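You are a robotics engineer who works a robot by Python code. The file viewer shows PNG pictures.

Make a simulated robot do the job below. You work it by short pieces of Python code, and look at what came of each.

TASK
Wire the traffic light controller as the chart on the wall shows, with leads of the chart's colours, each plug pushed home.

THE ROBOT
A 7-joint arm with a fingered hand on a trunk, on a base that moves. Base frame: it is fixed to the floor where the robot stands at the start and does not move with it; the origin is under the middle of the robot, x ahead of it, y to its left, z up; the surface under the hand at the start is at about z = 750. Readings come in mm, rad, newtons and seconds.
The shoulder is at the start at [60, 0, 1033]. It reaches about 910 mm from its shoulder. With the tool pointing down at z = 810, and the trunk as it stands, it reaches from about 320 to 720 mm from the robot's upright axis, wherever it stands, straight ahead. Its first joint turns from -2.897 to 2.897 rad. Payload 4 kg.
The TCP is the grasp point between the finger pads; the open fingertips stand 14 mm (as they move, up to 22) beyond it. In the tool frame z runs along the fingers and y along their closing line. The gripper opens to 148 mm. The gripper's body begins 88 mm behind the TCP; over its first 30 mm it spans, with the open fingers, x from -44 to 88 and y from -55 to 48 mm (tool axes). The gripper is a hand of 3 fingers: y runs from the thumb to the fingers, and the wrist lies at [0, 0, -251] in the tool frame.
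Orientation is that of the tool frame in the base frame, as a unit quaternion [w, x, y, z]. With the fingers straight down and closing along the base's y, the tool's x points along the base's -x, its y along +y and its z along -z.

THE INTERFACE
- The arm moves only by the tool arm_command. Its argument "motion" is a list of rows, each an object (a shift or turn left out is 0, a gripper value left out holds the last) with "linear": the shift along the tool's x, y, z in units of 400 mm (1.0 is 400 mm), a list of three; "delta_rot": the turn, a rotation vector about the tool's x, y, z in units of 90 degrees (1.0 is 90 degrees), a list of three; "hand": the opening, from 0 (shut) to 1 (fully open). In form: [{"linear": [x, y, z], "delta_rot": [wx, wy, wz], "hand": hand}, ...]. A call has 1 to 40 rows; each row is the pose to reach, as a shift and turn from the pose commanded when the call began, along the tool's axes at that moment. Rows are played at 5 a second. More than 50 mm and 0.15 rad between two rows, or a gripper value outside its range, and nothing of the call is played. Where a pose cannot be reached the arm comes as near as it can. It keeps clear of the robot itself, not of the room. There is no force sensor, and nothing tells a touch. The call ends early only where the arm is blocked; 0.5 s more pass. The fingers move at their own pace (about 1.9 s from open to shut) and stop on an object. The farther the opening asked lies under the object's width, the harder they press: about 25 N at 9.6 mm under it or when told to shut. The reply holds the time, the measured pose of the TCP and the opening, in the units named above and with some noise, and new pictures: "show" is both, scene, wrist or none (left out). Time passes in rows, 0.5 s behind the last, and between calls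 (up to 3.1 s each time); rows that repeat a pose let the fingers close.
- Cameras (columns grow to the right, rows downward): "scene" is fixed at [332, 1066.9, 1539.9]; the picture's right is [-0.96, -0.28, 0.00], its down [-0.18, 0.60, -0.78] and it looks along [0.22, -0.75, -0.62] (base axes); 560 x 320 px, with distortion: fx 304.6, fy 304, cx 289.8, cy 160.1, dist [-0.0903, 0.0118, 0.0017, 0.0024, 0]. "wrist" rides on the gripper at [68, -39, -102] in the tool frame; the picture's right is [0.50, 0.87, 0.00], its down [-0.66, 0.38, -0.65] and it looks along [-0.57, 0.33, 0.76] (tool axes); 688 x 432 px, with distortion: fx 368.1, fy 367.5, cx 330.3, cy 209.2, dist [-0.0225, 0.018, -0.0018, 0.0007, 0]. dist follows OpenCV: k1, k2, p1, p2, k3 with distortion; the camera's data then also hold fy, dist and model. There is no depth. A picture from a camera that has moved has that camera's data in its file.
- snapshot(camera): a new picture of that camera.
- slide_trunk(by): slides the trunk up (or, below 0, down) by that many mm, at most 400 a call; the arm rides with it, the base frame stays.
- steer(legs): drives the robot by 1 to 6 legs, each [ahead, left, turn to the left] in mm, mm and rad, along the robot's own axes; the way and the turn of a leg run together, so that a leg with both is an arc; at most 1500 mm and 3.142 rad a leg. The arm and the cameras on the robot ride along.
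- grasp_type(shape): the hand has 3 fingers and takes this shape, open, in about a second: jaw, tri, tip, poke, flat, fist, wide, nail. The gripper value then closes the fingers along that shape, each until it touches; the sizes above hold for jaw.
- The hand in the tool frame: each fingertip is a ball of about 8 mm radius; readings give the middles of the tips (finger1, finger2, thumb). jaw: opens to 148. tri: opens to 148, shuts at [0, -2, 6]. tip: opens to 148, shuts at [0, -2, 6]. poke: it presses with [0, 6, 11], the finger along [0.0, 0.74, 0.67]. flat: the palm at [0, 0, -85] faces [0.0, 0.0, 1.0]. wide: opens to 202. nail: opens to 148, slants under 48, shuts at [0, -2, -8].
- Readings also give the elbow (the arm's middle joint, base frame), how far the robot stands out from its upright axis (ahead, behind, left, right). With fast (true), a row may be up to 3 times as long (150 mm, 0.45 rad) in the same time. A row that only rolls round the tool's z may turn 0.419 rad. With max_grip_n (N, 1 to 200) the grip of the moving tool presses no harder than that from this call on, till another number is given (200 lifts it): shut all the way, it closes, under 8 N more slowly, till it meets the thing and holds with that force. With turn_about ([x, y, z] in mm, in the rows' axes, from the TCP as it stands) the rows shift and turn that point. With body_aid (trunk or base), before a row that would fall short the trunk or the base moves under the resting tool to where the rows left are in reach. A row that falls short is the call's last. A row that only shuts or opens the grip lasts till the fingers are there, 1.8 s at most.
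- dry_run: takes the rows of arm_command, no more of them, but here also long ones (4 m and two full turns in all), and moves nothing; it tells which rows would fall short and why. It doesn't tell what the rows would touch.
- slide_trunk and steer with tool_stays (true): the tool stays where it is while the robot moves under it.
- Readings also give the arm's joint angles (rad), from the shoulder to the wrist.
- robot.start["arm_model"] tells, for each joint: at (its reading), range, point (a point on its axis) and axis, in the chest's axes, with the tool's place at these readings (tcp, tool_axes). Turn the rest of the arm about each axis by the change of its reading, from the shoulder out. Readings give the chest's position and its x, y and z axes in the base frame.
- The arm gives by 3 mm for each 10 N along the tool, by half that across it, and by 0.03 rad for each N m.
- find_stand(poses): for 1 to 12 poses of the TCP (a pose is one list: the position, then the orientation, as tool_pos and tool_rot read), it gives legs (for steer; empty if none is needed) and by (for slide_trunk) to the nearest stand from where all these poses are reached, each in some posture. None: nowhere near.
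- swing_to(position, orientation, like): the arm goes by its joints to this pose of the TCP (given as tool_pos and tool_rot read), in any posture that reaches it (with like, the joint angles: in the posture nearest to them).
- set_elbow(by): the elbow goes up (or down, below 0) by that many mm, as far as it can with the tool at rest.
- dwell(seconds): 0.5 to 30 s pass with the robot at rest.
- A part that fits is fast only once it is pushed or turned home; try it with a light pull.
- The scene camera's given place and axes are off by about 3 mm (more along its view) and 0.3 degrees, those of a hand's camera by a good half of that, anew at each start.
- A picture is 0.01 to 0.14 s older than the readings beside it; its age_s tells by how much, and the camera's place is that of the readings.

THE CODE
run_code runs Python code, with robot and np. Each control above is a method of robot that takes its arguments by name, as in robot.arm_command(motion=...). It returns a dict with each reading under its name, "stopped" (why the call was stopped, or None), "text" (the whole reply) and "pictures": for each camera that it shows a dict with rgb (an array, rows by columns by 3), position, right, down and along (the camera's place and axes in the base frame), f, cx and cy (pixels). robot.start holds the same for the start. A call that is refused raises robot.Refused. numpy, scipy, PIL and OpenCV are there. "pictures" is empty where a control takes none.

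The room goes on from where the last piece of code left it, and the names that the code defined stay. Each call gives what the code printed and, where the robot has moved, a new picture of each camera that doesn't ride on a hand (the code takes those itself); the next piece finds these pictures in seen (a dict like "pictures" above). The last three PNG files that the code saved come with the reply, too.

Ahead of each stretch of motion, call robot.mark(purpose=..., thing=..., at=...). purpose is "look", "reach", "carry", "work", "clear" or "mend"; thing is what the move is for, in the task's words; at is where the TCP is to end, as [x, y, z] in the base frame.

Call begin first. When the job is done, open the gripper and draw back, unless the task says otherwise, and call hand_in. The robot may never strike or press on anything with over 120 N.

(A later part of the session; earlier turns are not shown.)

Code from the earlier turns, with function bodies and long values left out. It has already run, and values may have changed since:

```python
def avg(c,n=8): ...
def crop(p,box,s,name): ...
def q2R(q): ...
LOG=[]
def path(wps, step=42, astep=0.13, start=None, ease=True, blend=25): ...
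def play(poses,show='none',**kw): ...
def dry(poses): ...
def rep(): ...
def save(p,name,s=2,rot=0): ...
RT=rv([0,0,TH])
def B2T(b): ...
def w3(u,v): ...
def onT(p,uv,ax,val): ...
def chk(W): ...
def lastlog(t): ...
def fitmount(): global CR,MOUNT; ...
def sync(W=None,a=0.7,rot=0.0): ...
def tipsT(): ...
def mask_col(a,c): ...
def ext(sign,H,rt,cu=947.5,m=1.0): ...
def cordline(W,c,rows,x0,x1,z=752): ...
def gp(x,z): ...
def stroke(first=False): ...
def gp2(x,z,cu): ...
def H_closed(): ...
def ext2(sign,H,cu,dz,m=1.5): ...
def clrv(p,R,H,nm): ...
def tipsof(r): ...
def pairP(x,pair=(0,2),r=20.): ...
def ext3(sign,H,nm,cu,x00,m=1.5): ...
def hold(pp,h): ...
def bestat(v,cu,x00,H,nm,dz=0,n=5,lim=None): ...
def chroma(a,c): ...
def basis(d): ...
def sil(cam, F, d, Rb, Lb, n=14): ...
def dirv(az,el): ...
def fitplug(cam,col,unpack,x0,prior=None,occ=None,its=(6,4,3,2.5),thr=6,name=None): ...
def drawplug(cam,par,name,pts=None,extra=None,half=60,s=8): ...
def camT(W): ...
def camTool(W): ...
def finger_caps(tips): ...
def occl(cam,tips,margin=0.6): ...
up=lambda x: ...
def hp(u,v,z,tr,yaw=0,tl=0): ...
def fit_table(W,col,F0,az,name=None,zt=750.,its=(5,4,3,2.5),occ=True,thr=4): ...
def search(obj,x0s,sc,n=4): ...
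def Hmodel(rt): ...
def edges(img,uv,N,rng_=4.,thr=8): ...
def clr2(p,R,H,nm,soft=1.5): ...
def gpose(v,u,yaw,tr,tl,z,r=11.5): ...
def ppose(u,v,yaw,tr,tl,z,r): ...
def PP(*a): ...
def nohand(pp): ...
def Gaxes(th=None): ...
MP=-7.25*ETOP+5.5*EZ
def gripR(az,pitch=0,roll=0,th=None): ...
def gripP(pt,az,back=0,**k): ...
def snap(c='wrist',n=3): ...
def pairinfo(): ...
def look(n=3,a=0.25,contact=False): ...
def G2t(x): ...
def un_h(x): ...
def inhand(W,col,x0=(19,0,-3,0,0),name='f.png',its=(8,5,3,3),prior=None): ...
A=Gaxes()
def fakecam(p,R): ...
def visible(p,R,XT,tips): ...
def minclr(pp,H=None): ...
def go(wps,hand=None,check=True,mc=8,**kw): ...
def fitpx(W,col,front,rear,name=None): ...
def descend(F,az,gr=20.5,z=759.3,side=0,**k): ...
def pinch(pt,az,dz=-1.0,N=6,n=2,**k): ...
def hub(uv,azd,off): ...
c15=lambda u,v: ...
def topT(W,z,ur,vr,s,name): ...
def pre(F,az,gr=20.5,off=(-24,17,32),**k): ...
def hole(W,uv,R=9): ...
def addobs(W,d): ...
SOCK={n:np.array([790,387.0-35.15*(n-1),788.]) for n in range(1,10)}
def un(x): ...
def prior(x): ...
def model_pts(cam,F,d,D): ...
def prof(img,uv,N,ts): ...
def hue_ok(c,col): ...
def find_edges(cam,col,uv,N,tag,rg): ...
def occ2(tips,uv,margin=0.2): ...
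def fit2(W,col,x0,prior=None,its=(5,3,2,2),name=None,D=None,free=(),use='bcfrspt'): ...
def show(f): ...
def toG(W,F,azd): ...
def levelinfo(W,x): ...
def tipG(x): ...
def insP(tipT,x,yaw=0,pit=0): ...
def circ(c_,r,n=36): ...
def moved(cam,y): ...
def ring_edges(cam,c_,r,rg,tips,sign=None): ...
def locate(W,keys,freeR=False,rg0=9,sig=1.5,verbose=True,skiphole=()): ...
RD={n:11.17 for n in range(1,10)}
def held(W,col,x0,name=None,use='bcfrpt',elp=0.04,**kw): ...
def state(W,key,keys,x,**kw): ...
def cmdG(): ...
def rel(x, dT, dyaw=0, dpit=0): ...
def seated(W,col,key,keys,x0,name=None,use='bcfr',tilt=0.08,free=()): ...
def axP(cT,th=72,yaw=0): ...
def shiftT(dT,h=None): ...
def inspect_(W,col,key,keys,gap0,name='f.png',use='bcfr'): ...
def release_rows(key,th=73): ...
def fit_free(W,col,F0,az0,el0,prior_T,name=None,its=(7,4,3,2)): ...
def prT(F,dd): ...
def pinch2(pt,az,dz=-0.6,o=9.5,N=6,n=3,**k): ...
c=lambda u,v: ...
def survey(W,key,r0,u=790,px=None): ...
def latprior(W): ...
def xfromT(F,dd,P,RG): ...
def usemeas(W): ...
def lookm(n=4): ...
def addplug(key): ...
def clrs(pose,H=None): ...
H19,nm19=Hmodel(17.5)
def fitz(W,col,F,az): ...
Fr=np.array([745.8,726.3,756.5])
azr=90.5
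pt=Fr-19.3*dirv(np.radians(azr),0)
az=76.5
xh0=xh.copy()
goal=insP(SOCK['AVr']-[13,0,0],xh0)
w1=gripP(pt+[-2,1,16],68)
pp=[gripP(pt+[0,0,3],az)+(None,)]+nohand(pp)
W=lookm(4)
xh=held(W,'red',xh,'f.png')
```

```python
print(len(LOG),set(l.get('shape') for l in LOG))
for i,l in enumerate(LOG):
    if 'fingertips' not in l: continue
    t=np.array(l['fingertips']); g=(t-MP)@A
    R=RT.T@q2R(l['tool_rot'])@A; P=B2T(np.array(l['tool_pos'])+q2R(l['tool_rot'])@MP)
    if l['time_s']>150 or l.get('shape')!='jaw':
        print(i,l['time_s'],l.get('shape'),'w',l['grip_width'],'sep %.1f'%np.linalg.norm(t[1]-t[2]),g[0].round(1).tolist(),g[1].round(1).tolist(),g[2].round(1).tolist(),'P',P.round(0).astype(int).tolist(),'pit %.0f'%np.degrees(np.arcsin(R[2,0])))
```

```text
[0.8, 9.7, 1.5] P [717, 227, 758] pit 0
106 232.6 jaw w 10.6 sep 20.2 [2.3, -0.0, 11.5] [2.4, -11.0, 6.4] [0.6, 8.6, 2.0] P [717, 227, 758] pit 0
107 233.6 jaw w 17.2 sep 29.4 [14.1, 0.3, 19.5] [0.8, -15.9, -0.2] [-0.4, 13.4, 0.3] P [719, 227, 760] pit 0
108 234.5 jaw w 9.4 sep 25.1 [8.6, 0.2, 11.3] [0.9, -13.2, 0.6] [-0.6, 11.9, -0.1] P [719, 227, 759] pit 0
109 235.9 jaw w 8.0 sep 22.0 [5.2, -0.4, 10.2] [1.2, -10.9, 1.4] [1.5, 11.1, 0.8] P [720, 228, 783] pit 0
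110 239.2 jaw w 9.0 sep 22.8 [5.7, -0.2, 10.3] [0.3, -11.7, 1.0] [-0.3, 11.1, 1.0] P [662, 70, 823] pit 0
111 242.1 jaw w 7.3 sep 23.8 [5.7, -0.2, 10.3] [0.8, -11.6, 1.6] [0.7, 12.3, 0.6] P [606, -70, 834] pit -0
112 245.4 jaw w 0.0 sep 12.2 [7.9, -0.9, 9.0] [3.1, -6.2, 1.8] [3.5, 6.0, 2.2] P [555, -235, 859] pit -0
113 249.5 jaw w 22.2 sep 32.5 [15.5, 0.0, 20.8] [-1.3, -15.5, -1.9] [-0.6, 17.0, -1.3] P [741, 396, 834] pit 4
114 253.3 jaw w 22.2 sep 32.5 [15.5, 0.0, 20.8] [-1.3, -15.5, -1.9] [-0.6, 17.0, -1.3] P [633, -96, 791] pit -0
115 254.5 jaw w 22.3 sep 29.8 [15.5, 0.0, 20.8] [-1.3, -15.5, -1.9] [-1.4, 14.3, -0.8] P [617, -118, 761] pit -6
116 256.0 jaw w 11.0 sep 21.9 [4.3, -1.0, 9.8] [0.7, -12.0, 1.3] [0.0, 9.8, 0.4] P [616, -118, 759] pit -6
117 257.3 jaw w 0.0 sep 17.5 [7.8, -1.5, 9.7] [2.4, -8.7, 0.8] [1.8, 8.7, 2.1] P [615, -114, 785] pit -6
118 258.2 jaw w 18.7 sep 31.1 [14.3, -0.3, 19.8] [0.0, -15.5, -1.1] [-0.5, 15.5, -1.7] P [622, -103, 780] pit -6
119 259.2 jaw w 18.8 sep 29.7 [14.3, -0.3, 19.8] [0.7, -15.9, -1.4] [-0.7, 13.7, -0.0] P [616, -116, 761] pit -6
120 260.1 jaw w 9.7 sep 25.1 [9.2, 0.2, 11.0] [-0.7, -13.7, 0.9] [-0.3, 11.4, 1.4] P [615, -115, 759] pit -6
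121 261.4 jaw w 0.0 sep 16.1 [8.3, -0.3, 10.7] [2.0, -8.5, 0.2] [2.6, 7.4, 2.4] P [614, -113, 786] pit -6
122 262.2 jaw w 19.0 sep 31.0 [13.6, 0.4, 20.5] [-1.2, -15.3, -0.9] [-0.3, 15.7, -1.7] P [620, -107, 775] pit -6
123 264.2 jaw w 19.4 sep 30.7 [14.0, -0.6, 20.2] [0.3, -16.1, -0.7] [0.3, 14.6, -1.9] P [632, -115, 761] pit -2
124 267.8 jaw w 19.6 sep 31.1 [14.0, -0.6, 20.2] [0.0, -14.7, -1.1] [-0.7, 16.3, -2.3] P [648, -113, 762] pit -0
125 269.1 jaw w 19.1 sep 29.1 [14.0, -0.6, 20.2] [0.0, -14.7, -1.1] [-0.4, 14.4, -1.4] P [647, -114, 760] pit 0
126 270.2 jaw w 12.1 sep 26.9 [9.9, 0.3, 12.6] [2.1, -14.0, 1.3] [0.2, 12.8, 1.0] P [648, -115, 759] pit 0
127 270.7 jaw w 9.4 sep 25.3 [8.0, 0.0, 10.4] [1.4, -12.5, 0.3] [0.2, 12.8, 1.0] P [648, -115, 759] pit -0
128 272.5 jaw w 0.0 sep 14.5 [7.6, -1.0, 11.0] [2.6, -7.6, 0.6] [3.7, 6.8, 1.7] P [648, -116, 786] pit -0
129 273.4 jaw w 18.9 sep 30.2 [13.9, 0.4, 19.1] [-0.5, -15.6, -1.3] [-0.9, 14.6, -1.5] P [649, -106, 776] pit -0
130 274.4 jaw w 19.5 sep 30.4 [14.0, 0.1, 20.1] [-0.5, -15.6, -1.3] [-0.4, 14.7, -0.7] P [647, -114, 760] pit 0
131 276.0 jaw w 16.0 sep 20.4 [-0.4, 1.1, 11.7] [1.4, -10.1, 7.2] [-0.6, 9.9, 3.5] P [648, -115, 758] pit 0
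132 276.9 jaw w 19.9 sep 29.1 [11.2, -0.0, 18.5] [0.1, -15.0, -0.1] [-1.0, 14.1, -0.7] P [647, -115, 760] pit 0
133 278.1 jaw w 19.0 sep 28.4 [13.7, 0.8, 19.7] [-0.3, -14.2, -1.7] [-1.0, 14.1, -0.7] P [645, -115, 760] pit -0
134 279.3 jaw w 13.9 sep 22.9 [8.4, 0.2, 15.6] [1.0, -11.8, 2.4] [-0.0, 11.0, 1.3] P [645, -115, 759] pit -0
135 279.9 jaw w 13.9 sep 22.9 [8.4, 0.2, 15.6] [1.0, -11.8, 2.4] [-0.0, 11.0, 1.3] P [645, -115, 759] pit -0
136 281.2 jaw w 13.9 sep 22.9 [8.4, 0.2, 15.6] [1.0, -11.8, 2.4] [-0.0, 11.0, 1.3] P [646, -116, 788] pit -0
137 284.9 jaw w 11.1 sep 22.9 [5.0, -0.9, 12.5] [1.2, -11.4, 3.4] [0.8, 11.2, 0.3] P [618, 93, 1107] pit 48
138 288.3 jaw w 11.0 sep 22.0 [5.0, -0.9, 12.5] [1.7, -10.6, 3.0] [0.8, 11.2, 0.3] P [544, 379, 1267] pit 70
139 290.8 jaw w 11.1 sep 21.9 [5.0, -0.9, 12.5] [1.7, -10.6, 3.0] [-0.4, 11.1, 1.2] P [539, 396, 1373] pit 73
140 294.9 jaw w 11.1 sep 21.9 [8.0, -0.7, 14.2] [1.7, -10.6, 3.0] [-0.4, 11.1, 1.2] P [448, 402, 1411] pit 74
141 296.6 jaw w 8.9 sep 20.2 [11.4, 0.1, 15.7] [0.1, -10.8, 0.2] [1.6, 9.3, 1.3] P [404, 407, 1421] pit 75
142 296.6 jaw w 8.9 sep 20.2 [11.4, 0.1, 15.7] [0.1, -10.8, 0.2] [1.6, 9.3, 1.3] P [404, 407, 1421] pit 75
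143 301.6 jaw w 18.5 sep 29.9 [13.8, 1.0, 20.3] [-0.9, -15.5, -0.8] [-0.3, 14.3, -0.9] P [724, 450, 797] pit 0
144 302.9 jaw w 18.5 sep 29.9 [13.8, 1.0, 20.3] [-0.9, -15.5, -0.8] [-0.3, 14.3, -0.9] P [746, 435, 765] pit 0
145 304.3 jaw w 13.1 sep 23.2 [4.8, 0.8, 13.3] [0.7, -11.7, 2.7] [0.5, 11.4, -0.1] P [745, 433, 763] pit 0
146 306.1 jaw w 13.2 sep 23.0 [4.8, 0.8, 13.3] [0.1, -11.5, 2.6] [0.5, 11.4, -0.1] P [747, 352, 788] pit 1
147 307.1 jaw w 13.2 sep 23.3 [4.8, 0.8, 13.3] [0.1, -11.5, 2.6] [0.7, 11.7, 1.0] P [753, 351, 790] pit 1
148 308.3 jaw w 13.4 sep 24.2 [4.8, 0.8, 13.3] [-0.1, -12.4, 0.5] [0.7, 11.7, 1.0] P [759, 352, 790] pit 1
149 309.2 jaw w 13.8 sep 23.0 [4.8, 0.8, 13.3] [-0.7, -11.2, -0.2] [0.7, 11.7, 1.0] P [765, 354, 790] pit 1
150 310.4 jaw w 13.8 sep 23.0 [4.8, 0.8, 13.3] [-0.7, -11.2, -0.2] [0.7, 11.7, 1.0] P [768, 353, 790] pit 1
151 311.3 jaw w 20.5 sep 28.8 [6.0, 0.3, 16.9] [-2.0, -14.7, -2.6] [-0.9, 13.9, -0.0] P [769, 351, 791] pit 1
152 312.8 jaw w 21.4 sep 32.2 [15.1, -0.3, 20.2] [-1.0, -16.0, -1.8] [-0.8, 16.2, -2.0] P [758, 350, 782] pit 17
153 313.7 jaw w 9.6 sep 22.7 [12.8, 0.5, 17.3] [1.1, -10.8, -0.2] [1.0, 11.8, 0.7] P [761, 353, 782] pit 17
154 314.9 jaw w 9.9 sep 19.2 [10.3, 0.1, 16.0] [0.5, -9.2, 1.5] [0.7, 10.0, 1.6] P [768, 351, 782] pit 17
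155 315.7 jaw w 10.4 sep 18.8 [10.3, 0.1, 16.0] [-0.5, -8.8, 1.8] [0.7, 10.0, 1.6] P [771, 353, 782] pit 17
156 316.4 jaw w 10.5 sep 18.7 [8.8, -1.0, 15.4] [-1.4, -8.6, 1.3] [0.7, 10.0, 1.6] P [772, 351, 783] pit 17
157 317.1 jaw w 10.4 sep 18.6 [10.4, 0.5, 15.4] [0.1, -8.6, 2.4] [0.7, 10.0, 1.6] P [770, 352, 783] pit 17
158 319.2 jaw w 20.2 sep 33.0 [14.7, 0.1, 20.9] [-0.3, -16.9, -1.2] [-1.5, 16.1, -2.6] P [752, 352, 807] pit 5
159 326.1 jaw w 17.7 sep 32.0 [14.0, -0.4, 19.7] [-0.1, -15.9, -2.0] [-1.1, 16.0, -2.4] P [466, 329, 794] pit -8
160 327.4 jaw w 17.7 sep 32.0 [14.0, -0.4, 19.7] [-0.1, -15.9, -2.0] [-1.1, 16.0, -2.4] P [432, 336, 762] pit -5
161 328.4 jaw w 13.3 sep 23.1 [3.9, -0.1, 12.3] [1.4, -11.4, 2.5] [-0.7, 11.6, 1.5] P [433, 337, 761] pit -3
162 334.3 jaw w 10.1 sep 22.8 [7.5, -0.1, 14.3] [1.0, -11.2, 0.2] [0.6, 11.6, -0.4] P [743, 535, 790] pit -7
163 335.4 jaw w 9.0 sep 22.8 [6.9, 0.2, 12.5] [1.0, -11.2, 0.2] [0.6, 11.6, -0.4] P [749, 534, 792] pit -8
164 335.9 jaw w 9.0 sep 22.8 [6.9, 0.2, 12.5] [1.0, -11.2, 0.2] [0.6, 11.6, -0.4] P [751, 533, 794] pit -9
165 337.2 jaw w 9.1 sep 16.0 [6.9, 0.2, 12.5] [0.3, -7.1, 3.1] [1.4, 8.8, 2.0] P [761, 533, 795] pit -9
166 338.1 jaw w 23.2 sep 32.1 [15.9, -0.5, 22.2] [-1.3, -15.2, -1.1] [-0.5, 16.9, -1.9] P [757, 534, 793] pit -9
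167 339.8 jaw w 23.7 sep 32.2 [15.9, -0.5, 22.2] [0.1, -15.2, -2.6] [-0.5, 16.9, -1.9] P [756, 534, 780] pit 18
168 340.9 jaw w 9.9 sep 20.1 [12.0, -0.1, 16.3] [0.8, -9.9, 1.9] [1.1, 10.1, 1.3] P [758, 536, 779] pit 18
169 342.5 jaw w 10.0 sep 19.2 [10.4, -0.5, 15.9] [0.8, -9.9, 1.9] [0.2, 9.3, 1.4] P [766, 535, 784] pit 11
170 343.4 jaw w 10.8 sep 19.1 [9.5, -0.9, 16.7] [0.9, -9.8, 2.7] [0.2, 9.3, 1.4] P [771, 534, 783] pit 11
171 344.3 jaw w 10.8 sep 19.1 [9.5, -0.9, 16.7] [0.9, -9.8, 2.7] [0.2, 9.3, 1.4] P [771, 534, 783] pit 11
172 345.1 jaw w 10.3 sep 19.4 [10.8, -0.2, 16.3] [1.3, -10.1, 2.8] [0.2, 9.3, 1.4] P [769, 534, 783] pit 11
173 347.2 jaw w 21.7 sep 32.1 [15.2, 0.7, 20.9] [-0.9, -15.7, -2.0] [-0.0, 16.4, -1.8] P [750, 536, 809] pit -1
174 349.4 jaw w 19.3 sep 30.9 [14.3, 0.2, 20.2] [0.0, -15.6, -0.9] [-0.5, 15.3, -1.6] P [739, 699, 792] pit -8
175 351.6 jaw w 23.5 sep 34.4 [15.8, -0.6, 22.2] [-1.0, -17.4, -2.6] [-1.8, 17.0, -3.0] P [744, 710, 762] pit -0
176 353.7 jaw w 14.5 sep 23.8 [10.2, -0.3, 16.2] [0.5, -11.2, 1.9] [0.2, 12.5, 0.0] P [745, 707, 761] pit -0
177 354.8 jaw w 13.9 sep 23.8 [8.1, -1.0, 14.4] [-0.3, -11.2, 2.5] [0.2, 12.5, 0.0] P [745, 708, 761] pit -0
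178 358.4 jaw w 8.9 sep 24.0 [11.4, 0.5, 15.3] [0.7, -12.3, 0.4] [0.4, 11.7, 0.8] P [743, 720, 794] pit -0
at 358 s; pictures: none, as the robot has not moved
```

```python
print(len(LOG),[(i,l['time_s'],l.get('shape')) for i,l in enumerate(LOG) if i==0 or l.get('shape')!=LOG[i-1].get('shape')])
for i,l in enumerate(LOG[:106]):
    if 'fingertips' not in l: continue
    t=np.array(l['fingertips']); R=RT.T@q2R(l['tool_rot']); P=B2T(np.array(l['tool_pos']))
    print(i,l['time_s'],l.get('shape')[:1],l['grip_width'],t.round(0).astype(int).tolist(),P.round(0).astype(int).tolist(),'%.0f'%np.degrees(np.arccos(-R[2,2])))
```

```text
179 [(0, 2.4, 'jaw'), (5, 14.6, 'nail'), (7, 18.5, 'flat'), (9, 24.6, 'tip'), (11, 28.4, 'jaw')]
0 2.4 j 147.8 [[71, 42, 6], [-71, 41, 6], [0, -81, 6]] [388, 55, 1075] 0
1 4.6 j 147.8 [[71, 42, 6], [-71, 41, 6], [0, -81, 6]] [540, 249, 1230] 20
2 6.3 j 147.8 [[71, 42, 6], [-71, 41, 6], [0, -81, 6]] [540, 246, 1329] 20
3 7.9 j 147.8 [[71, 42, 6], [-71, 41, 6], [0, -81, 6]] [635, 187, 1330] 20
4 13.7 j 147.8 [[71, 42, 6], [-71, 41, 6], [0, -81, 6]] [924, 246, 1102] 41
5 14.6 n 147.8 [[71, 42, 6], [-71, 41, 6], [0, -81, 6]] [924, 246, 1101] 41
6 17.6 n 23.2 [[16, 9, -9], [-16, 9, -9], [0, -20, -9]] [924, 246, 1101] 41
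7 18.5 f 142.1 [[13, 13, 15], [-16, 8, 15], [-1, 30, -8]] [924, 246, 1101] 41
8 23.7 f 0.1 [[13, 12, 16], [-15, 8, 15], [-1, 34, -11]] [924, 246, 1101] 41
9 24.6 t 147.6 [[69, 38, 7], [-69, 40, 8], [0, -80, 6]] [924, 246, 1101] 41
10 27.5 t 14.5 [[10, 5, 4], [-10, 5, 5], [1, -14, 5]] [924, 246, 1101] 41
11 28.4 j 137.3 [[70, 40, 7], [-69, 40, 6], [0, -81, 6]] [924, 246, 1101] 41
12 31.5 j 18.6 [[14, 8, 5], [-14, 8, 6], [0, -17, 7]] [924, 246, 1101] 41
13 36.2 j 19.2 [[16, 9, 6], [-16, 9, 6], [0, -17, 7]] [928, 245, 1103] 41
14 40.6 j 12.8 [[13, 8, 6], [-13, 7, 6], [-1, -15, 7]] [928, -45, 929] 5
15 42.3 j 12.8 [[13, 8, 6], [-13, 7, 6], [-1, -15, 7]] [945, -94, 856] 7
16 44.0 j 12.8 [[13, 8, 6], [-13, 7, 6], [-1, -15, 7]] [948, -93, 778] 7
17 45.1 j 12.8 [[13, 9, 6], [-13, 7, 6], [-1, -15, 7]] [947, -94, 766] 7
18 45.8 j 0.2 [[7, 3, 7], [-8, 5, 7], [0, -7, 8]] [947, -94, 767] 7
19 48.5 j 0.2 [[4, 3, 6], [-4, 3, 6], [0, -3, 7]] [948, -94, 811] 7
20 52.2 j 16.5 [[13, 8, 4], [-14, 8, 6], [0, -16, 6]] [948, -95, 765] 7
21 53.5 j 0.0 [[6, 3, 7], [-5, 3, 9], [0, -6, 8]] [948, -95, 767] 7
22 55.6 j 0.0 [[4, 3, 6], [-5, 3, 6], [0, -4, 7]] [949, -95, 806] 7
23 59.3 j 14.5 [[13, 7, 6], [-13, 8, 5], [0, -15, 6]] [949, -102, 766] 8
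24 60.4 j 5.0 [[6, 2, 4], [-5, 1, 4], [0, -6, 4]] [948, -102, 766] 8
25 62.2 j 3.1 [[8, 6, 7], [-8, 5, 6], [0, -9, 6]] [947, -87, 766] 3
26 63.3 j 5.0 [[8, 6, 7], [-8, 5, 6], [0, -9, 6]] [946, -87, 776] 3
27 64.7 j 5.0 [[8, 6, 7], [-8, 5, 6], [0, -9, 6]] [946, -92, 809] 5
28 66.5 j 0.1 [[5, 3, 7], [-5, 3, 6], [0, -5, 6]] [947, -102, 766] 9
29 68.0 j 0.1 [[5, 3, 7], [-5, 3, 6], [0, -5, 6]] [946, -89, 766] 3
30 68.8 j 0.1 [[5, 3, 7], [-5, 3, 6], [0, -5, 6]] [946, -88, 776] 3
31 70.3 j 0.1 [[5, 3, 7], [-5, 3, 6], [0, -5, 6]] [946, -102, 768] 8
32 71.9 j 0.1 [[5, 3, 7], [-5, 3, 6], [0, -5, 6]] [947, -89, 767] 3
33 72.8 j 0.1 [[5, 3, 7], [-5, 3, 6], [0, -5, 6]] [945, -87, 776] 3
34 74.3 j 0.1 [[5, 3, 7], [-5, 3, 6], [0, -5, 6]] [947, -91, 857] 5
35 76.3 j 22.0 [[17, 9, 6], [-16, 10, 5], [0, -20, 7]] [948, -102, 768] 9
36 78.2 j 0.0 [[6, 3, 8], [-4, 4, 7], [0, -4, 7]] [948, -102, 768] 9
37 79.9 j 0.0 [[5, 4, 7], [-3, 4, 6], [0, -3, 6]] [947, -89, 766] 3
38 81.8 j 0.0 [[6, 3, 7], [-3, 3, 6], [0, -3, 6]] [948, -91, 841] 5
39 87.3 j 0.0 [[6, 3, 7], [-3, 2, 5], [0, -3, 5]] [944, -102, 777] 8
40 89.0 j 0.0 [[6, 3, 7], [-3, 2, 5], [0, -3, 5]] [946, -86, 777] 3
41 90.9 j 0.0 [[6, 3, 7], [-3, 2, 5], [0, -3, 5]] [946, -90, 836] 5
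42 96.4 j 0.0 [[5, 3, 7], [-2, 5, 5], [0, -3, 5]] [945, -98, 773] 8
43 97.7 j 0.0 [[7, 3, 8], [-4, 4, 7], [0, -3, 6]] [945, -87, 771] 3
44 99.7 j 0.0 [[6, 3, 7], [-5, 4, 6], [0, -4, 6]] [945, -92, 831] 5
45 105.2 j 0.0 [[6, 2, 7], [-3, 3, 4], [0, -3, 5]] [944, -93, 769] 6
46 106.3 j 0.0 [[6, 3, 6], [-4, 4, 6], [1, -4, 6]] [946, -87, 768] 3
47 108.4 j 0.0 [[7, 2, 7], [-4, 4, 6], [0, -4, 6]] [943, -102, 777] 12
48 110.1 j 0.0 [[7, 2, 7], [-3, 4, 4], [1, -3, 5]] [945, -88, 775] 2
49 111.9 j 0.0 [[7, 2, 7], [-3, 4, 4], [1, -3, 5]] [946, -91, 828] 6
50 115.8 j 24.0 [[18, 10, 6], [-17, 9, 5], [0, -21, 5]] [947, -97, 766] 8
51 116.9 j 17.2 [[10, 6, 3], [-10, 6, 3], [1, -13, 4]] [946, -97, 765] 8
52 117.7 j 13.8 [[8, 5, 4], [-8, 6, 4], [0, -12, 5]] [946, -97, 765] 8
53 118.6 j 11.5 [[7, 4, 3], [-8, 6, 4], [0, -11, 5]] [946, -97, 765] 8
54 119.7 j 8.7 [[6, 4, 5], [-8, 5, 4], [0, -9, 4]] [946, -89, 766] 4
55 122.0 j 7.9 [[10, 6, 6], [-11, 6, 6], [0, -12, 5]] [947, -91, 816] 5
56 124.3 j 0.1 [[5, 4, 6], [-5, 4, 6], [0, -6, 6]] [941, 33, 900] 3
57 126.9 j 0.1 [[4, 3, 6], [-5, 4, 6], [0, -6, 6]] [927, 51, 767] 12
58 128.5 j 0.1 [[4, 3, 5], [-5, 3, 6], [0, -6, 6]] [946, 59, 769] 15
59 131.0 j 0.1 [[4, 3, 5], [-5, 3, 6], [0, -6, 6]] [945, 42, 768] 8
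60 132.9 j 0.1 [[4, 3, 5], [-5, 3, 6], [0, -6, 6]] [946, 58, 769] 15
61 135.9 j 0.1 [[4, 3, 5], [-5, 3, 6], [0, -6, 6]] [947, -91, 842] 5
62 137.5 j 31.5 [[21, 12, 6], [-20, 11, 6], [0, -24, 6]] [945, -95, 766] 6
63 138.8 j 16.0 [[13, 8, 6], [-10, 6, 5], [0, -15, 5]] [947, -94, 765] 5
64 139.8 j 15.0 [[14, 8, 6], [-11, 7, 5], [0, -14, 6]] [946, -94, 779] 5
65 141.3 j 16.1 [[13, 8, 5], [-11, 7, 5], [0, -14, 5]] [946, -91, 820] 5
66 146.1 j 15.8 [[12, 7, 5], [-11, 7, 5], [0, -14, 5]] [937, 129, 1382] 68
67 149.0 j 0.0 [[6, 4, 6], [-5, 4, 7], [0, -6, 8]] [933, 214, 1656] 92
68 153.6 j 147.5 [[71, 40, 6], [-71, 41, 6], [1, -82, 7]] [929, 246, 1033] 41
69 158.0 j 37.7 [[21, 12, 6], [-26, 14, 6], [0, -29, 6]] [940, 75, 898] 9
70 161.1 j 0.2 [[5, 3, 6], [-5, 3, 5], [-1, -6, 6]] [942, 76, 776] 12
71 163.5 j 0.2 [[5, 3, 6], [-5, 4, 7], [-1, -6, 6]] [938, 41, 773] 5
72 165.4 j 0.2 [[5, 3, 6], [-5, 4, 7], [-1, -6, 6]] [941, 40, 840] 5
73 168.4 j 7.3 [[10, 7, 6], [-10, 7, 6], [0, -10, 6]] [945, 80, 773] 13
74 170.9 j 8.4 [[8, 6, 6], [-7, 4, 4], [0, -11, 5]] [943, 47, 769] 6
75 172.9 j 7.1 [[11, 5, 6], [-10, 6, 6], [0, -10, 6]] [941, 41, 834] 5
76 174.7 j 22.7 [[17, 9, 6], [-17, 9, 6], [0, -18, 6]] [941, 48, 767] 8
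77 176.2 j 9.8 [[11, 7, 6], [-8, 3, 4], [0, -11, 5]] [940, 48, 767] 8
78 177.4 j 8.8 [[12, 5, 6], [-8, 5, 5], [0, -11, 5]] [938, 37, 768] 2
79 178.9 j 24.9 [[17, 10, 6], [-16, 9, 5], [0, -21, 6]] [940, 35, 767] 2
80 180.0 j 22.2 [[16, 10, 6], [-17, 9, 5], [0, -21, 7]] [940, 38, 766] 2
81 181.1 j 14.7 [[12, 8, 5], [-8, 4, 2], [-1, -13, 5]] [940, 39, 765] 2
82 182.2 j 12.5 [[13, 7, 5], [-10, 6, 4], [0, -14, 6]] [940, 40, 781] 1
83 187.6 j 13.1 [[12, 6, 6], [-10, 5, 5], [-1, -12, 5]] [801, 239, 1201] 55
84 192.2 j 0.5 [[6, 4, 7], [-6, 4, 7], [0, -6, 5]] [690, 171, 767] 1
85 193.4 j 19.1 [[14, 8, 6], [-16, 9, 6], [0, -18, 6]] [678, 175, 870] 0
86 195.4 j 19.1 [[14, 8, 6], [-16, 9, 6], [0, -18, 6]] [545, 276, 870] 0
87 200.2 j 19.2 [[14, 8, 6], [-16, 9, 6], [0, -18, 6]] [656, 225, 803] 56
88 201.3 j 19.2 [[14, 8, 6], [-16, 9, 6], [0, -18, 6]] [657, 184, 783] 56
89 202.7 j 19.8 [[14, 8, 6], [-16, 9, 6], [-1, -17, 5]] [660, 180, 768] 56
90 203.9 j 8.9 [[5, 2, 4], [-10, 8, 5], [0, -12, 5]] [659, 180, 767] 56
91 204.8 j 7.4 [[5, 2, 4], [-10, 9, 6], [0, -12, 5]] [658, 181, 767] 56
92 205.8 j 7.4 [[4, 2, 4], [-10, 9, 6], [0, -12, 5]] [658, 181, 767] 56
93 207.8 j 7.3 [[4, 2, 4], [-11, 8, 5], [0, -12, 6]] [665, 194, 828] 56
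94 212.3 j 4.9 [[10, 5, 6], [-9, 5, 6], [1, -11, 6]] [795, 318, 1424] 98
95 215.9 j 19.8 [[16, 9, 6], [-16, 9, 6], [0, -18, 5]] [895, 420, 1182] 27
96 219.2 j 20.9 [[16, 9, 6], [-16, 9, 6], [0, -19, 6]] [699, 269, 802] 56
97 221.9 j 21.0 [[16, 9, 6], [-16, 9, 6], [0, -15, 4]] [712, 231, 771] 56
98 222.6 j 8.8 [[9, 5, 7], [-16, 9, 6], [0, -8, 5]] [714, 231, 769] 56
99 225.2 j 21.5 [[16, 9, 6], [-15, 9, 6], [0, -19, 5]] [710, 238, 795] 56
100 226.4 j 21.0 [[16, 9, 6], [-14, 10, 4], [0, -19, 5]] [718, 227, 773] 59
101 227.5 j 7.1 [[5, 2, 7], [-10, 8, 6], [-1, -15, 7]] [720, 226, 771] 60
102 228.7 j 0.2 [[3, 2, 6], [-6, 2, 6], [0, -7, 5]] [718, 227, 797] 59
103 229.4 j 14.8 [[12, 6, 5], [-12, 5, 5], [0, -15, 6]] [717, 232, 784] 56
104 230.7 j 21.8 [[16, 9, 6], [-15, 10, 6], [0, -17, 4]] [719, 228, 769] 56
105 232.0 j 10.8 [[3, 2, 1], [-6, 9, 4], [0, -11, 5]] [717, 227, 767] 56
at 358 s; pictures: none, as the robot has not moved
```

```python
for k in ('AVy','AVg','AVr'): RD[k]=17.15
print(survey(W,'AVr',17.1,u=791.7,px=w3(711,203)))
pts=onT(W,[w3(450,299),w3(478,321),w3(572,412),w3(612,447),w3(730,572),w3(765,608)],2,756); print(pts.round(1))
d=pts[0]-pts[2]; az0=np.degrees(np.arctan2(d[1],d[0])); print(az0,np.linalg.norm(d))
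crop(W,(190,110,420,340),4,'c.png')
S=avg('scene',6); topT(S,755,(640,820),(480,790),4,'t.png')
```

```text
AVr [791.7  713.75 787.35] r 17.42 36 rms 0.57 cam [691.9 796.  893.2]
(array([791.7       , 713.74989859, 787.35096299]), np.float64(17.420142231291617))
[[747.7 738.9 756. ]
 [748.  731.2 756. ]
 [745.4 698.8 756. ]
 [744.9 683.  756. ]
 [737.5 620.2 756. ]
 [734.9 596.5 756. ]]
86.707226988177 40.163809151077075
at 358 s; pictures: c.png, t.png
```

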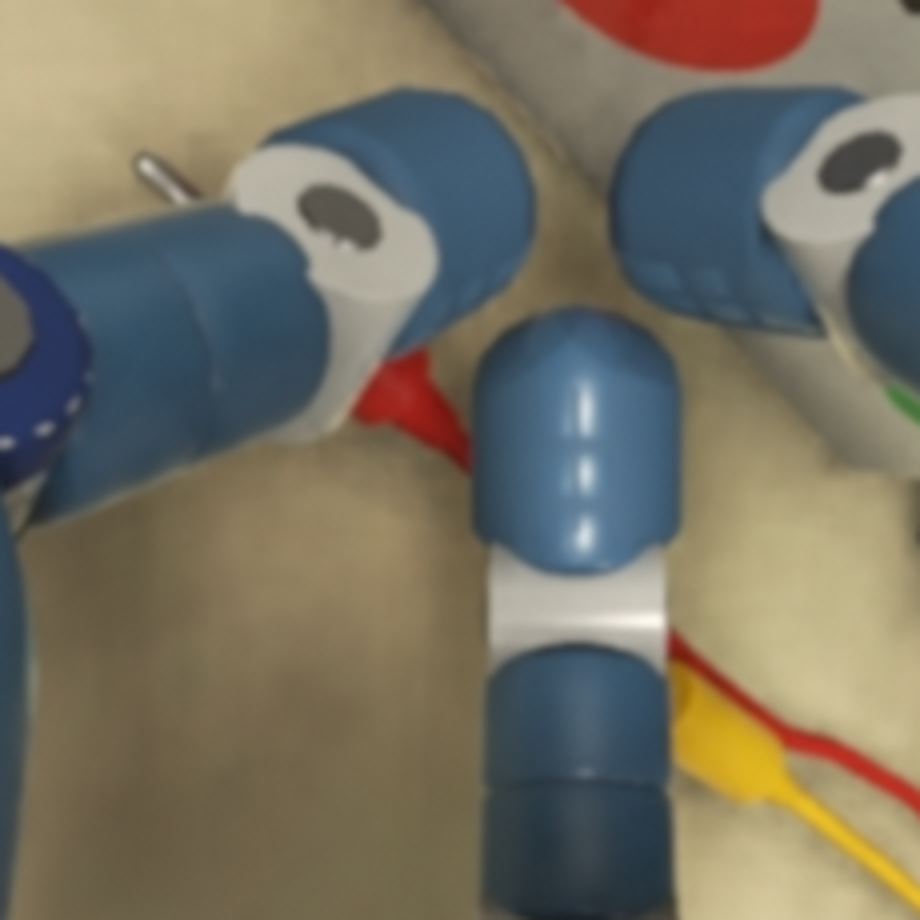

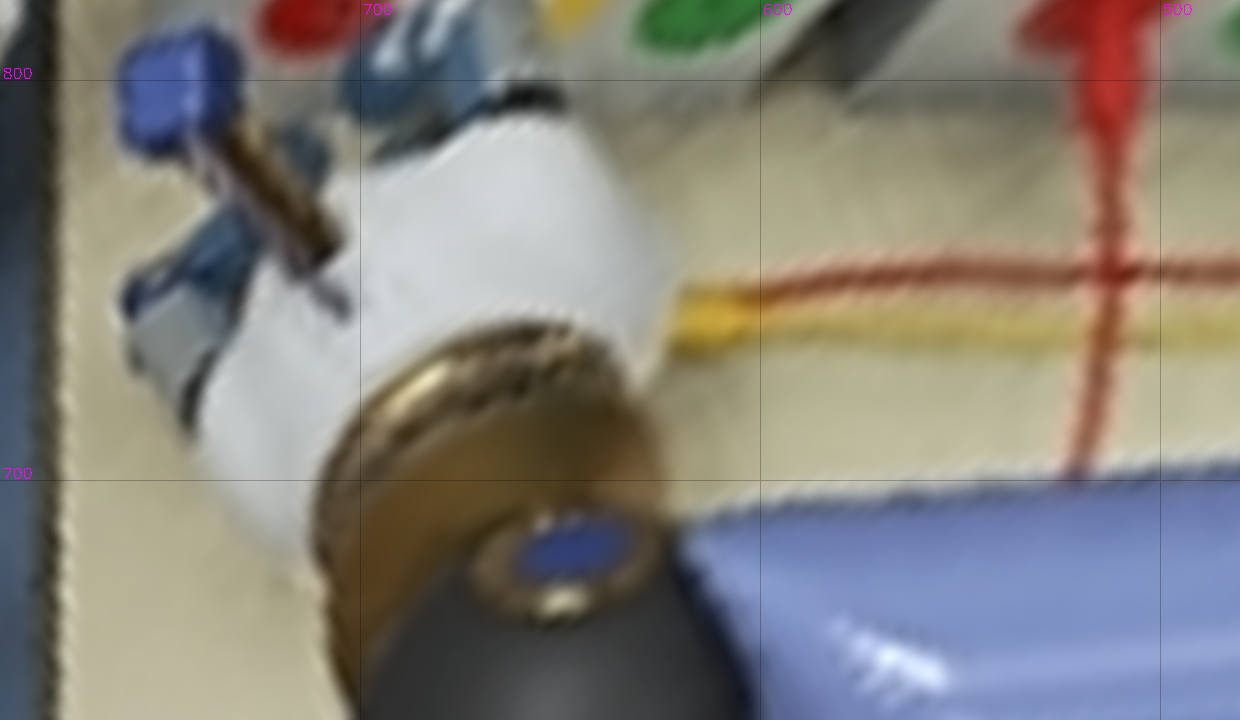

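```python
F0=np.array([746.8,725.5,756]); az=77.5
pt=F0-19*dirv(np.radians(87),0); pt[2]=759.7
g1=gripP(pt+[-1.5,-2,14],az)
pp=hold(path([gripP(pt+[-4,-2,26],62),g1],step=30,astep=0.14,blend=8),19/148)
print(minclr(pp,H19),dry(pp)[:30])
robot.mark(purpose='mend',thing='red lead for AVENIDA, left plug',at=g1[0].round(0).tolist())
play(pp,max_grip_n=200); rep()
W=look(4); save(W,'w.png',2); print(W['res']); Fr,azr,rms,n=fit_table(W,'red',F0,87,'f.png'); print(Fr.round(1),azr,rms,n); fitz(W,'red',Fr,azr)
```

```text
4.5 every row is in reach
fingerti
t 361.4 pos [800.0, 635.8, 783.9] err [-1.6 -2.1  1.1] rerr [-0.006  0.002 -0.003] w 18.3 tips [[14.8, 9.5, 6.0], [-15.2, 9.5, 6.0], [0.2, -17.7, 5.8]] q [0.049, 1.653, 1.03, 1.192, -0.265, 0.201, -0.246] base [171.9, 236.1, -0.092]
[-0.67613098 -0.7782141   0.90606096]
[748.2 727.9 756. ] 87.91762800422008 0.29521444553411774 24
red [752.6 731.5 750.3] 88.2 0.22 24
at 361 s; pictures: scene, w.png, f.png
```

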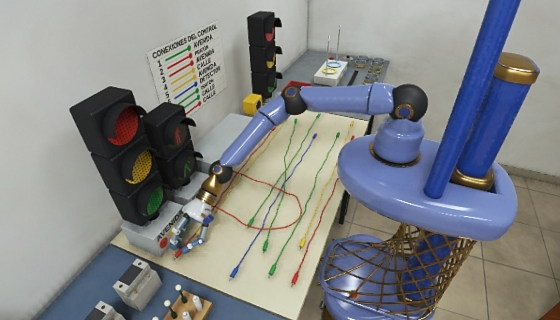

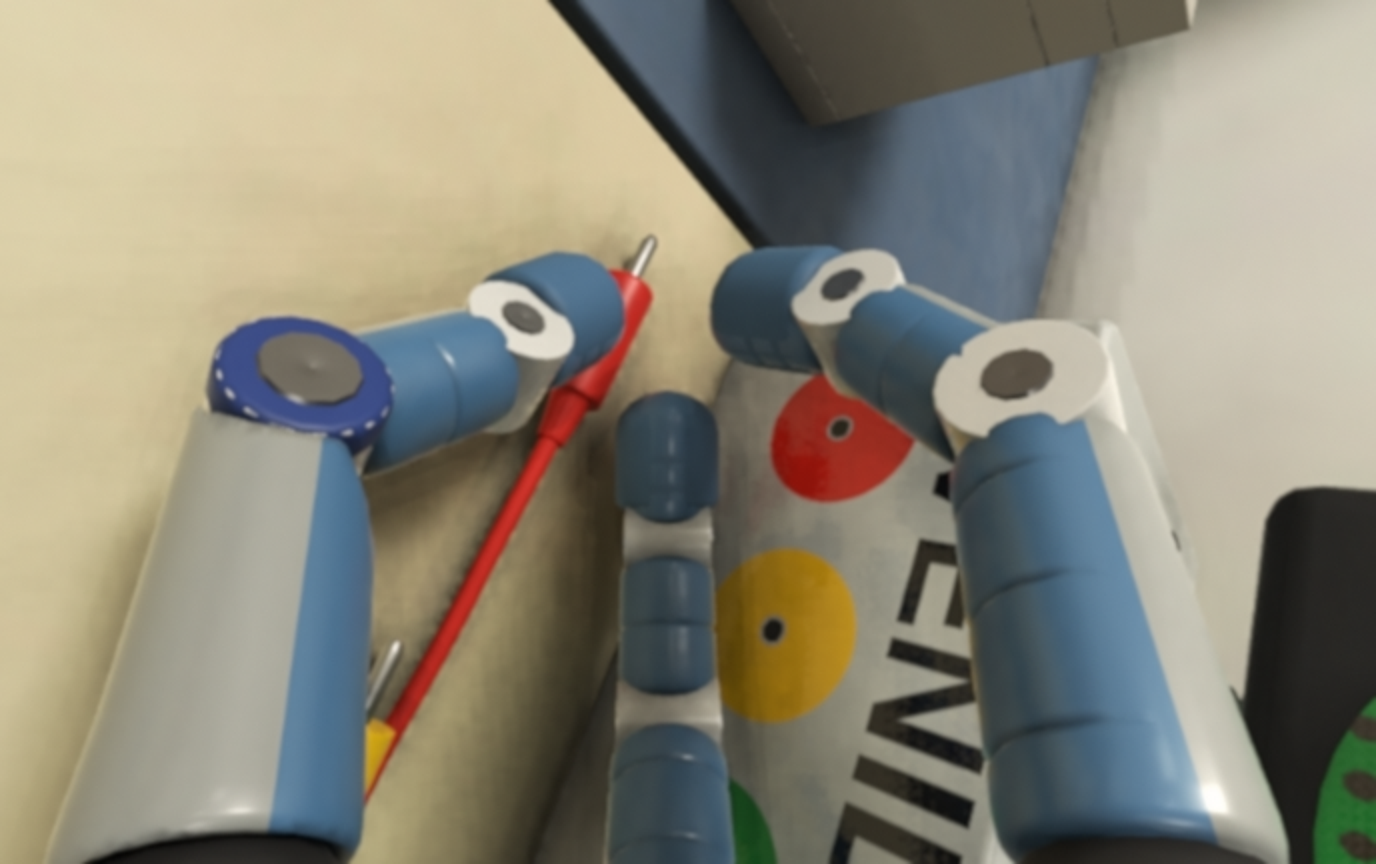

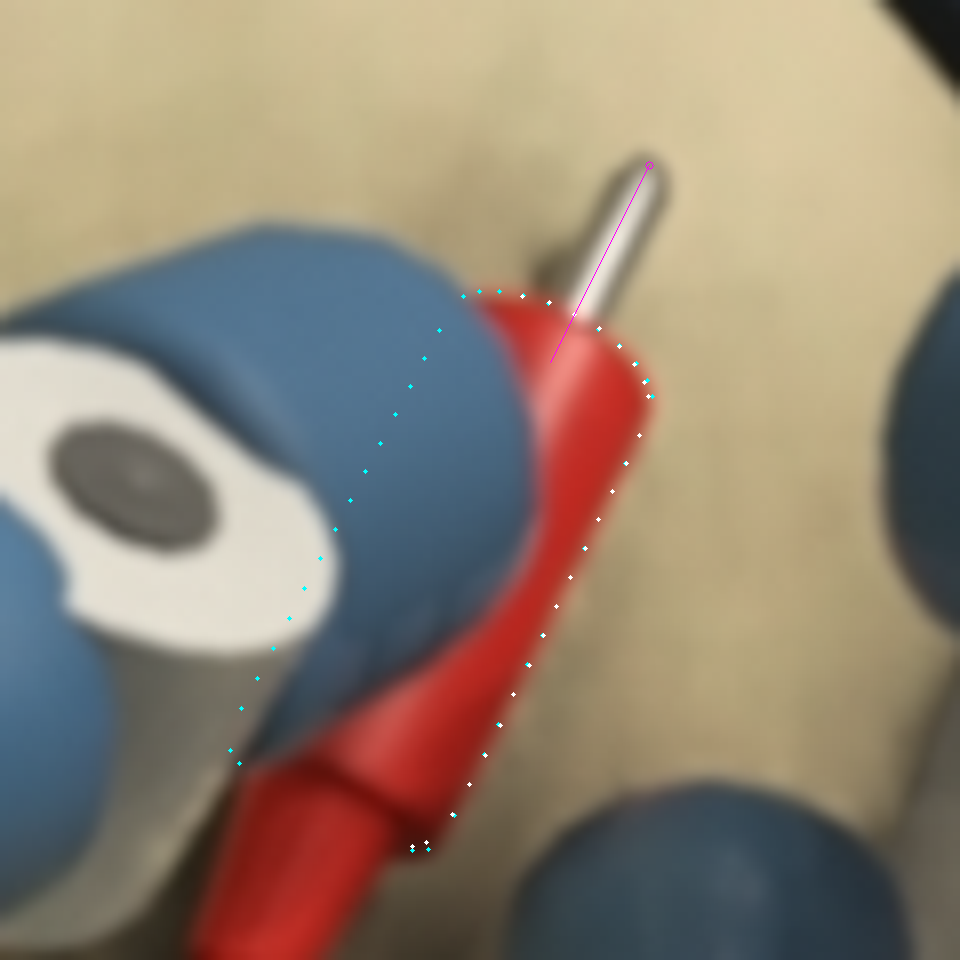

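```python
pt=Fr-19*dirv(np.radians(azr),0)+[-0.5,0,0]; pt[2]=759.6; az=77.5
print(clrs(gripP(pt,az),H19))
play(nohand([gripP(pt+[-0.5,-1,7],az),gripP(pt+[0,0,1.5],az),gripP(pt,az)])); print('down',pairinfo()); rep()
pinch2(pt,az,dz=-0.7,o=9.2,N=6)
W=lookm(4); save(W,'w.png',2); xh=held(W,'red',toG(W,Fr,azr),'f.png'); rep()
```

```text
{'av': (1.8, 'f2')}
Traceback (most recent call last):
  File "code207", line 3, in <module>
    play(nohand([gripP(pt+[-0.5,-1,7],az),gripP(pt+[0,0,1.5],az),gripP(pt,az)])); print('down',pairinfo()); rep()
         ~~~~~~^^^^^^^^^^^^^^^^^^^^^^^^^^^^^^^^^^^^^^^^^^^^^^^^^^^^^^^^^^^^^^^^
  File "code77", line 3, in nohand
    def nohand(pp): return [(p,R,None) for p,R,h in pp]
                                           ^^^^^
ValueError: not enough values to unpack (expected 3, got 2)
at 361 s; pictures: none, as the robot has not moved
```

```python
def nohand(pp): return [(q[0],q[1],None) for q in pp]
def hold(pp,h): return [(q[0],q[1],h) for q in pp]
play(nohand([gripP(pt+[-0.5,-1,7],az),gripP(pt+[0,0,1.5],az),gripP(pt,az)])); print('down',pairinfo()); rep()
pinch2(pt,az,dz=-0.7,o=9.2,N=6)
W=lookm(4); save(W,'w.png',2); xh=held(W,'red',toG(W,Fr,azr),'f.png'); rep()
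```

```text
down w 18.4 sep 30.3 top [14.3, -0.8, 20.3] f2 [-0.2, -15.8, -1.2] th [0.1, 14.4, -0.9]
t 362.1 pos [803.1, 642.0, 770.3] err [-1.6 -0.   1.6] rerr [-0.006  0.002 -0.003] w 18.4 tips [[14.8, 9.5, 6.0], [-15.2, 9.5, 6.0], [0.3, -16.5, 6.1]] q [0.026, 1.696, 1.044, 1.133, -0.271, 0.216, -0.269] base [171.9, 236.1, -0.092]
shut 363.1 w 14.1 sep 24.2 top [8.3, -0.0, 15.2] f2 [1.5, -12.6, 1.7] th [-0.4, 11.5, 0.2]
F [19.16  1.29 -3.35] az,el [10.   1.1] [] sd [0.32 0.25 0.37] [0.5 0.6] rms 0.3 [9, 10, 9, 3, 0, 4, 3] {'b': 0.28, 'c': -0.04, 'f': -0.01, 'r': -0.35, 'p': -0.1, 't': 0.03}
t 363.1 pos [803.4, 641.4, 768.2] err [-1.3 -0.6  0.2] rerr [-0.005  0.003 -0.006] w 14.1 tips [[8.6, 5.0, 3.9], [-10.6, 8.4, 5.8], [-0.6, -13.6, 5.1]] q [0.024, 1.7, 1.045, 1.129, -0.271, 0.216, -0.271] base [171.9, 236.1, -0.092]
at 363 s; pictures: scene, w.png, f.png
```

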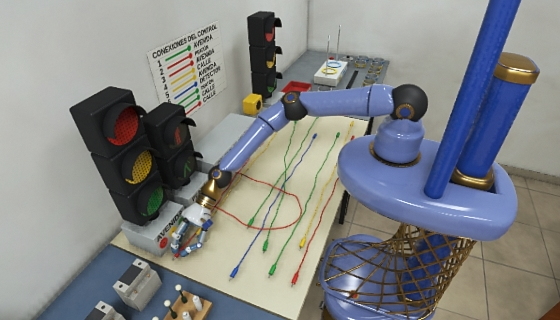

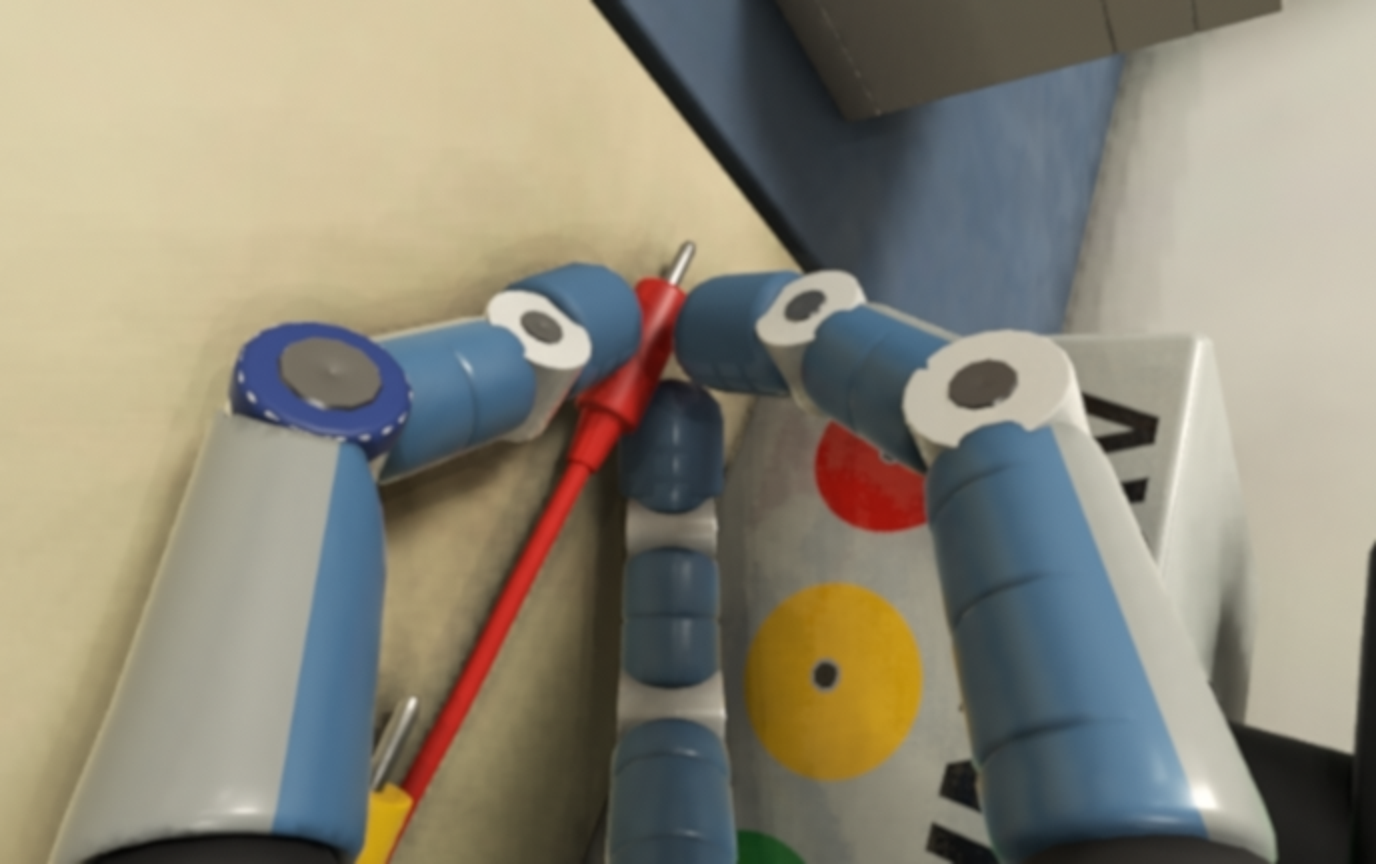

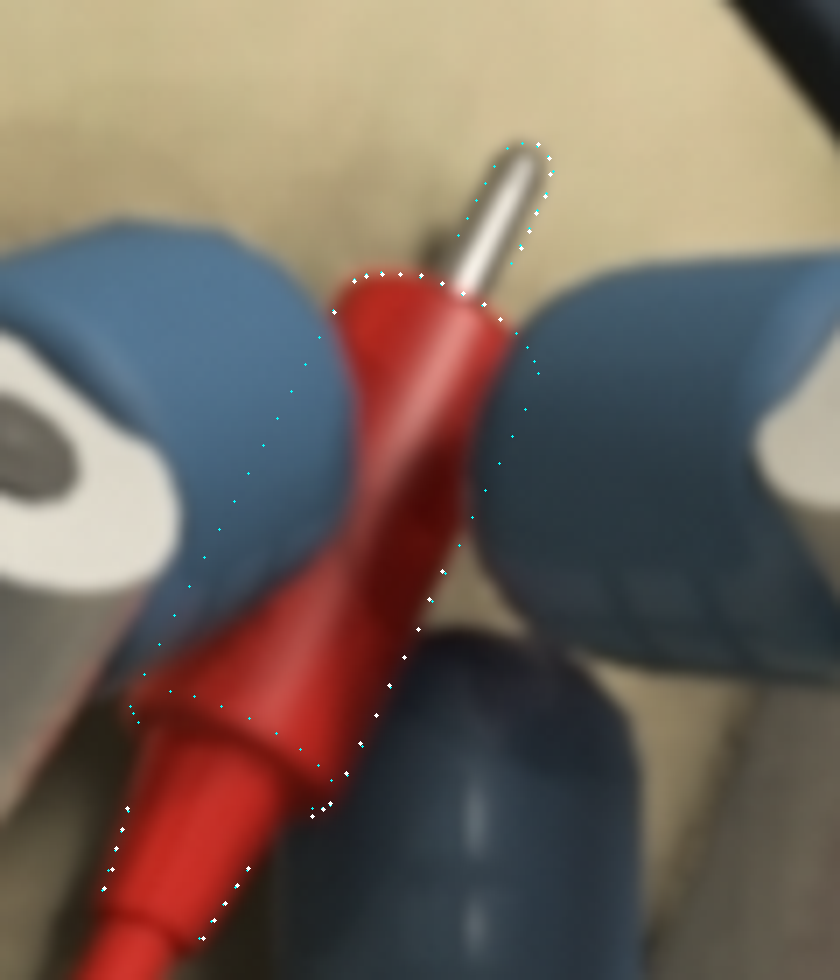

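```python
robot.mark(purpose='carry',thing='red lead, plug to AVENIDA red',at=goal[0].round(0).tolist())
play(nohand([gripP(pt+[0,0,2],az),gripP(pt+[-0.5,0,8],az-1),gripP(pt+[-1.5,1,16],az-5)])); print(pairinfo())
W=lookm(4); save(W,'w.png',2); xh=held(W,'red',xh,'f.png'); rep()
```

```text
w 14.1 sep 23.2 top [8.3, -0.0, 15.2] f2 [-0.2, -11.7, 0.1] th [-0.4, 11.5, 0.2]
F [18.35  1.63 -2.39] az,el [8.7 2.7] [] sd [0.34 0.26 0.38] [0.4 0.6] rms 0.32 [9, 10, 9, 2, 0, 5, 5] {'b': 0.24, 'c': -0.15, 'f': 0.01, 'r': -0.08, 'p': -0.12, 't': -0.05}
t 364.1 pos [802.3, 642.3, 784.0] err [-0.9 -0.9 -0.7] rerr [-0.002  0.    -0.003] w 14.1 tips [[8.6, 5.0, 3.9], [-12.2, 6.5, 5.3], [-0.6, -13.6, 5.1]] q [0.024, 1.613, 0.979, 1.253, -0.223, 0.066, -0.18] base [171.9, 236.1, -0.092]
at 364 s; pictures: scene, w.png, f.png
```

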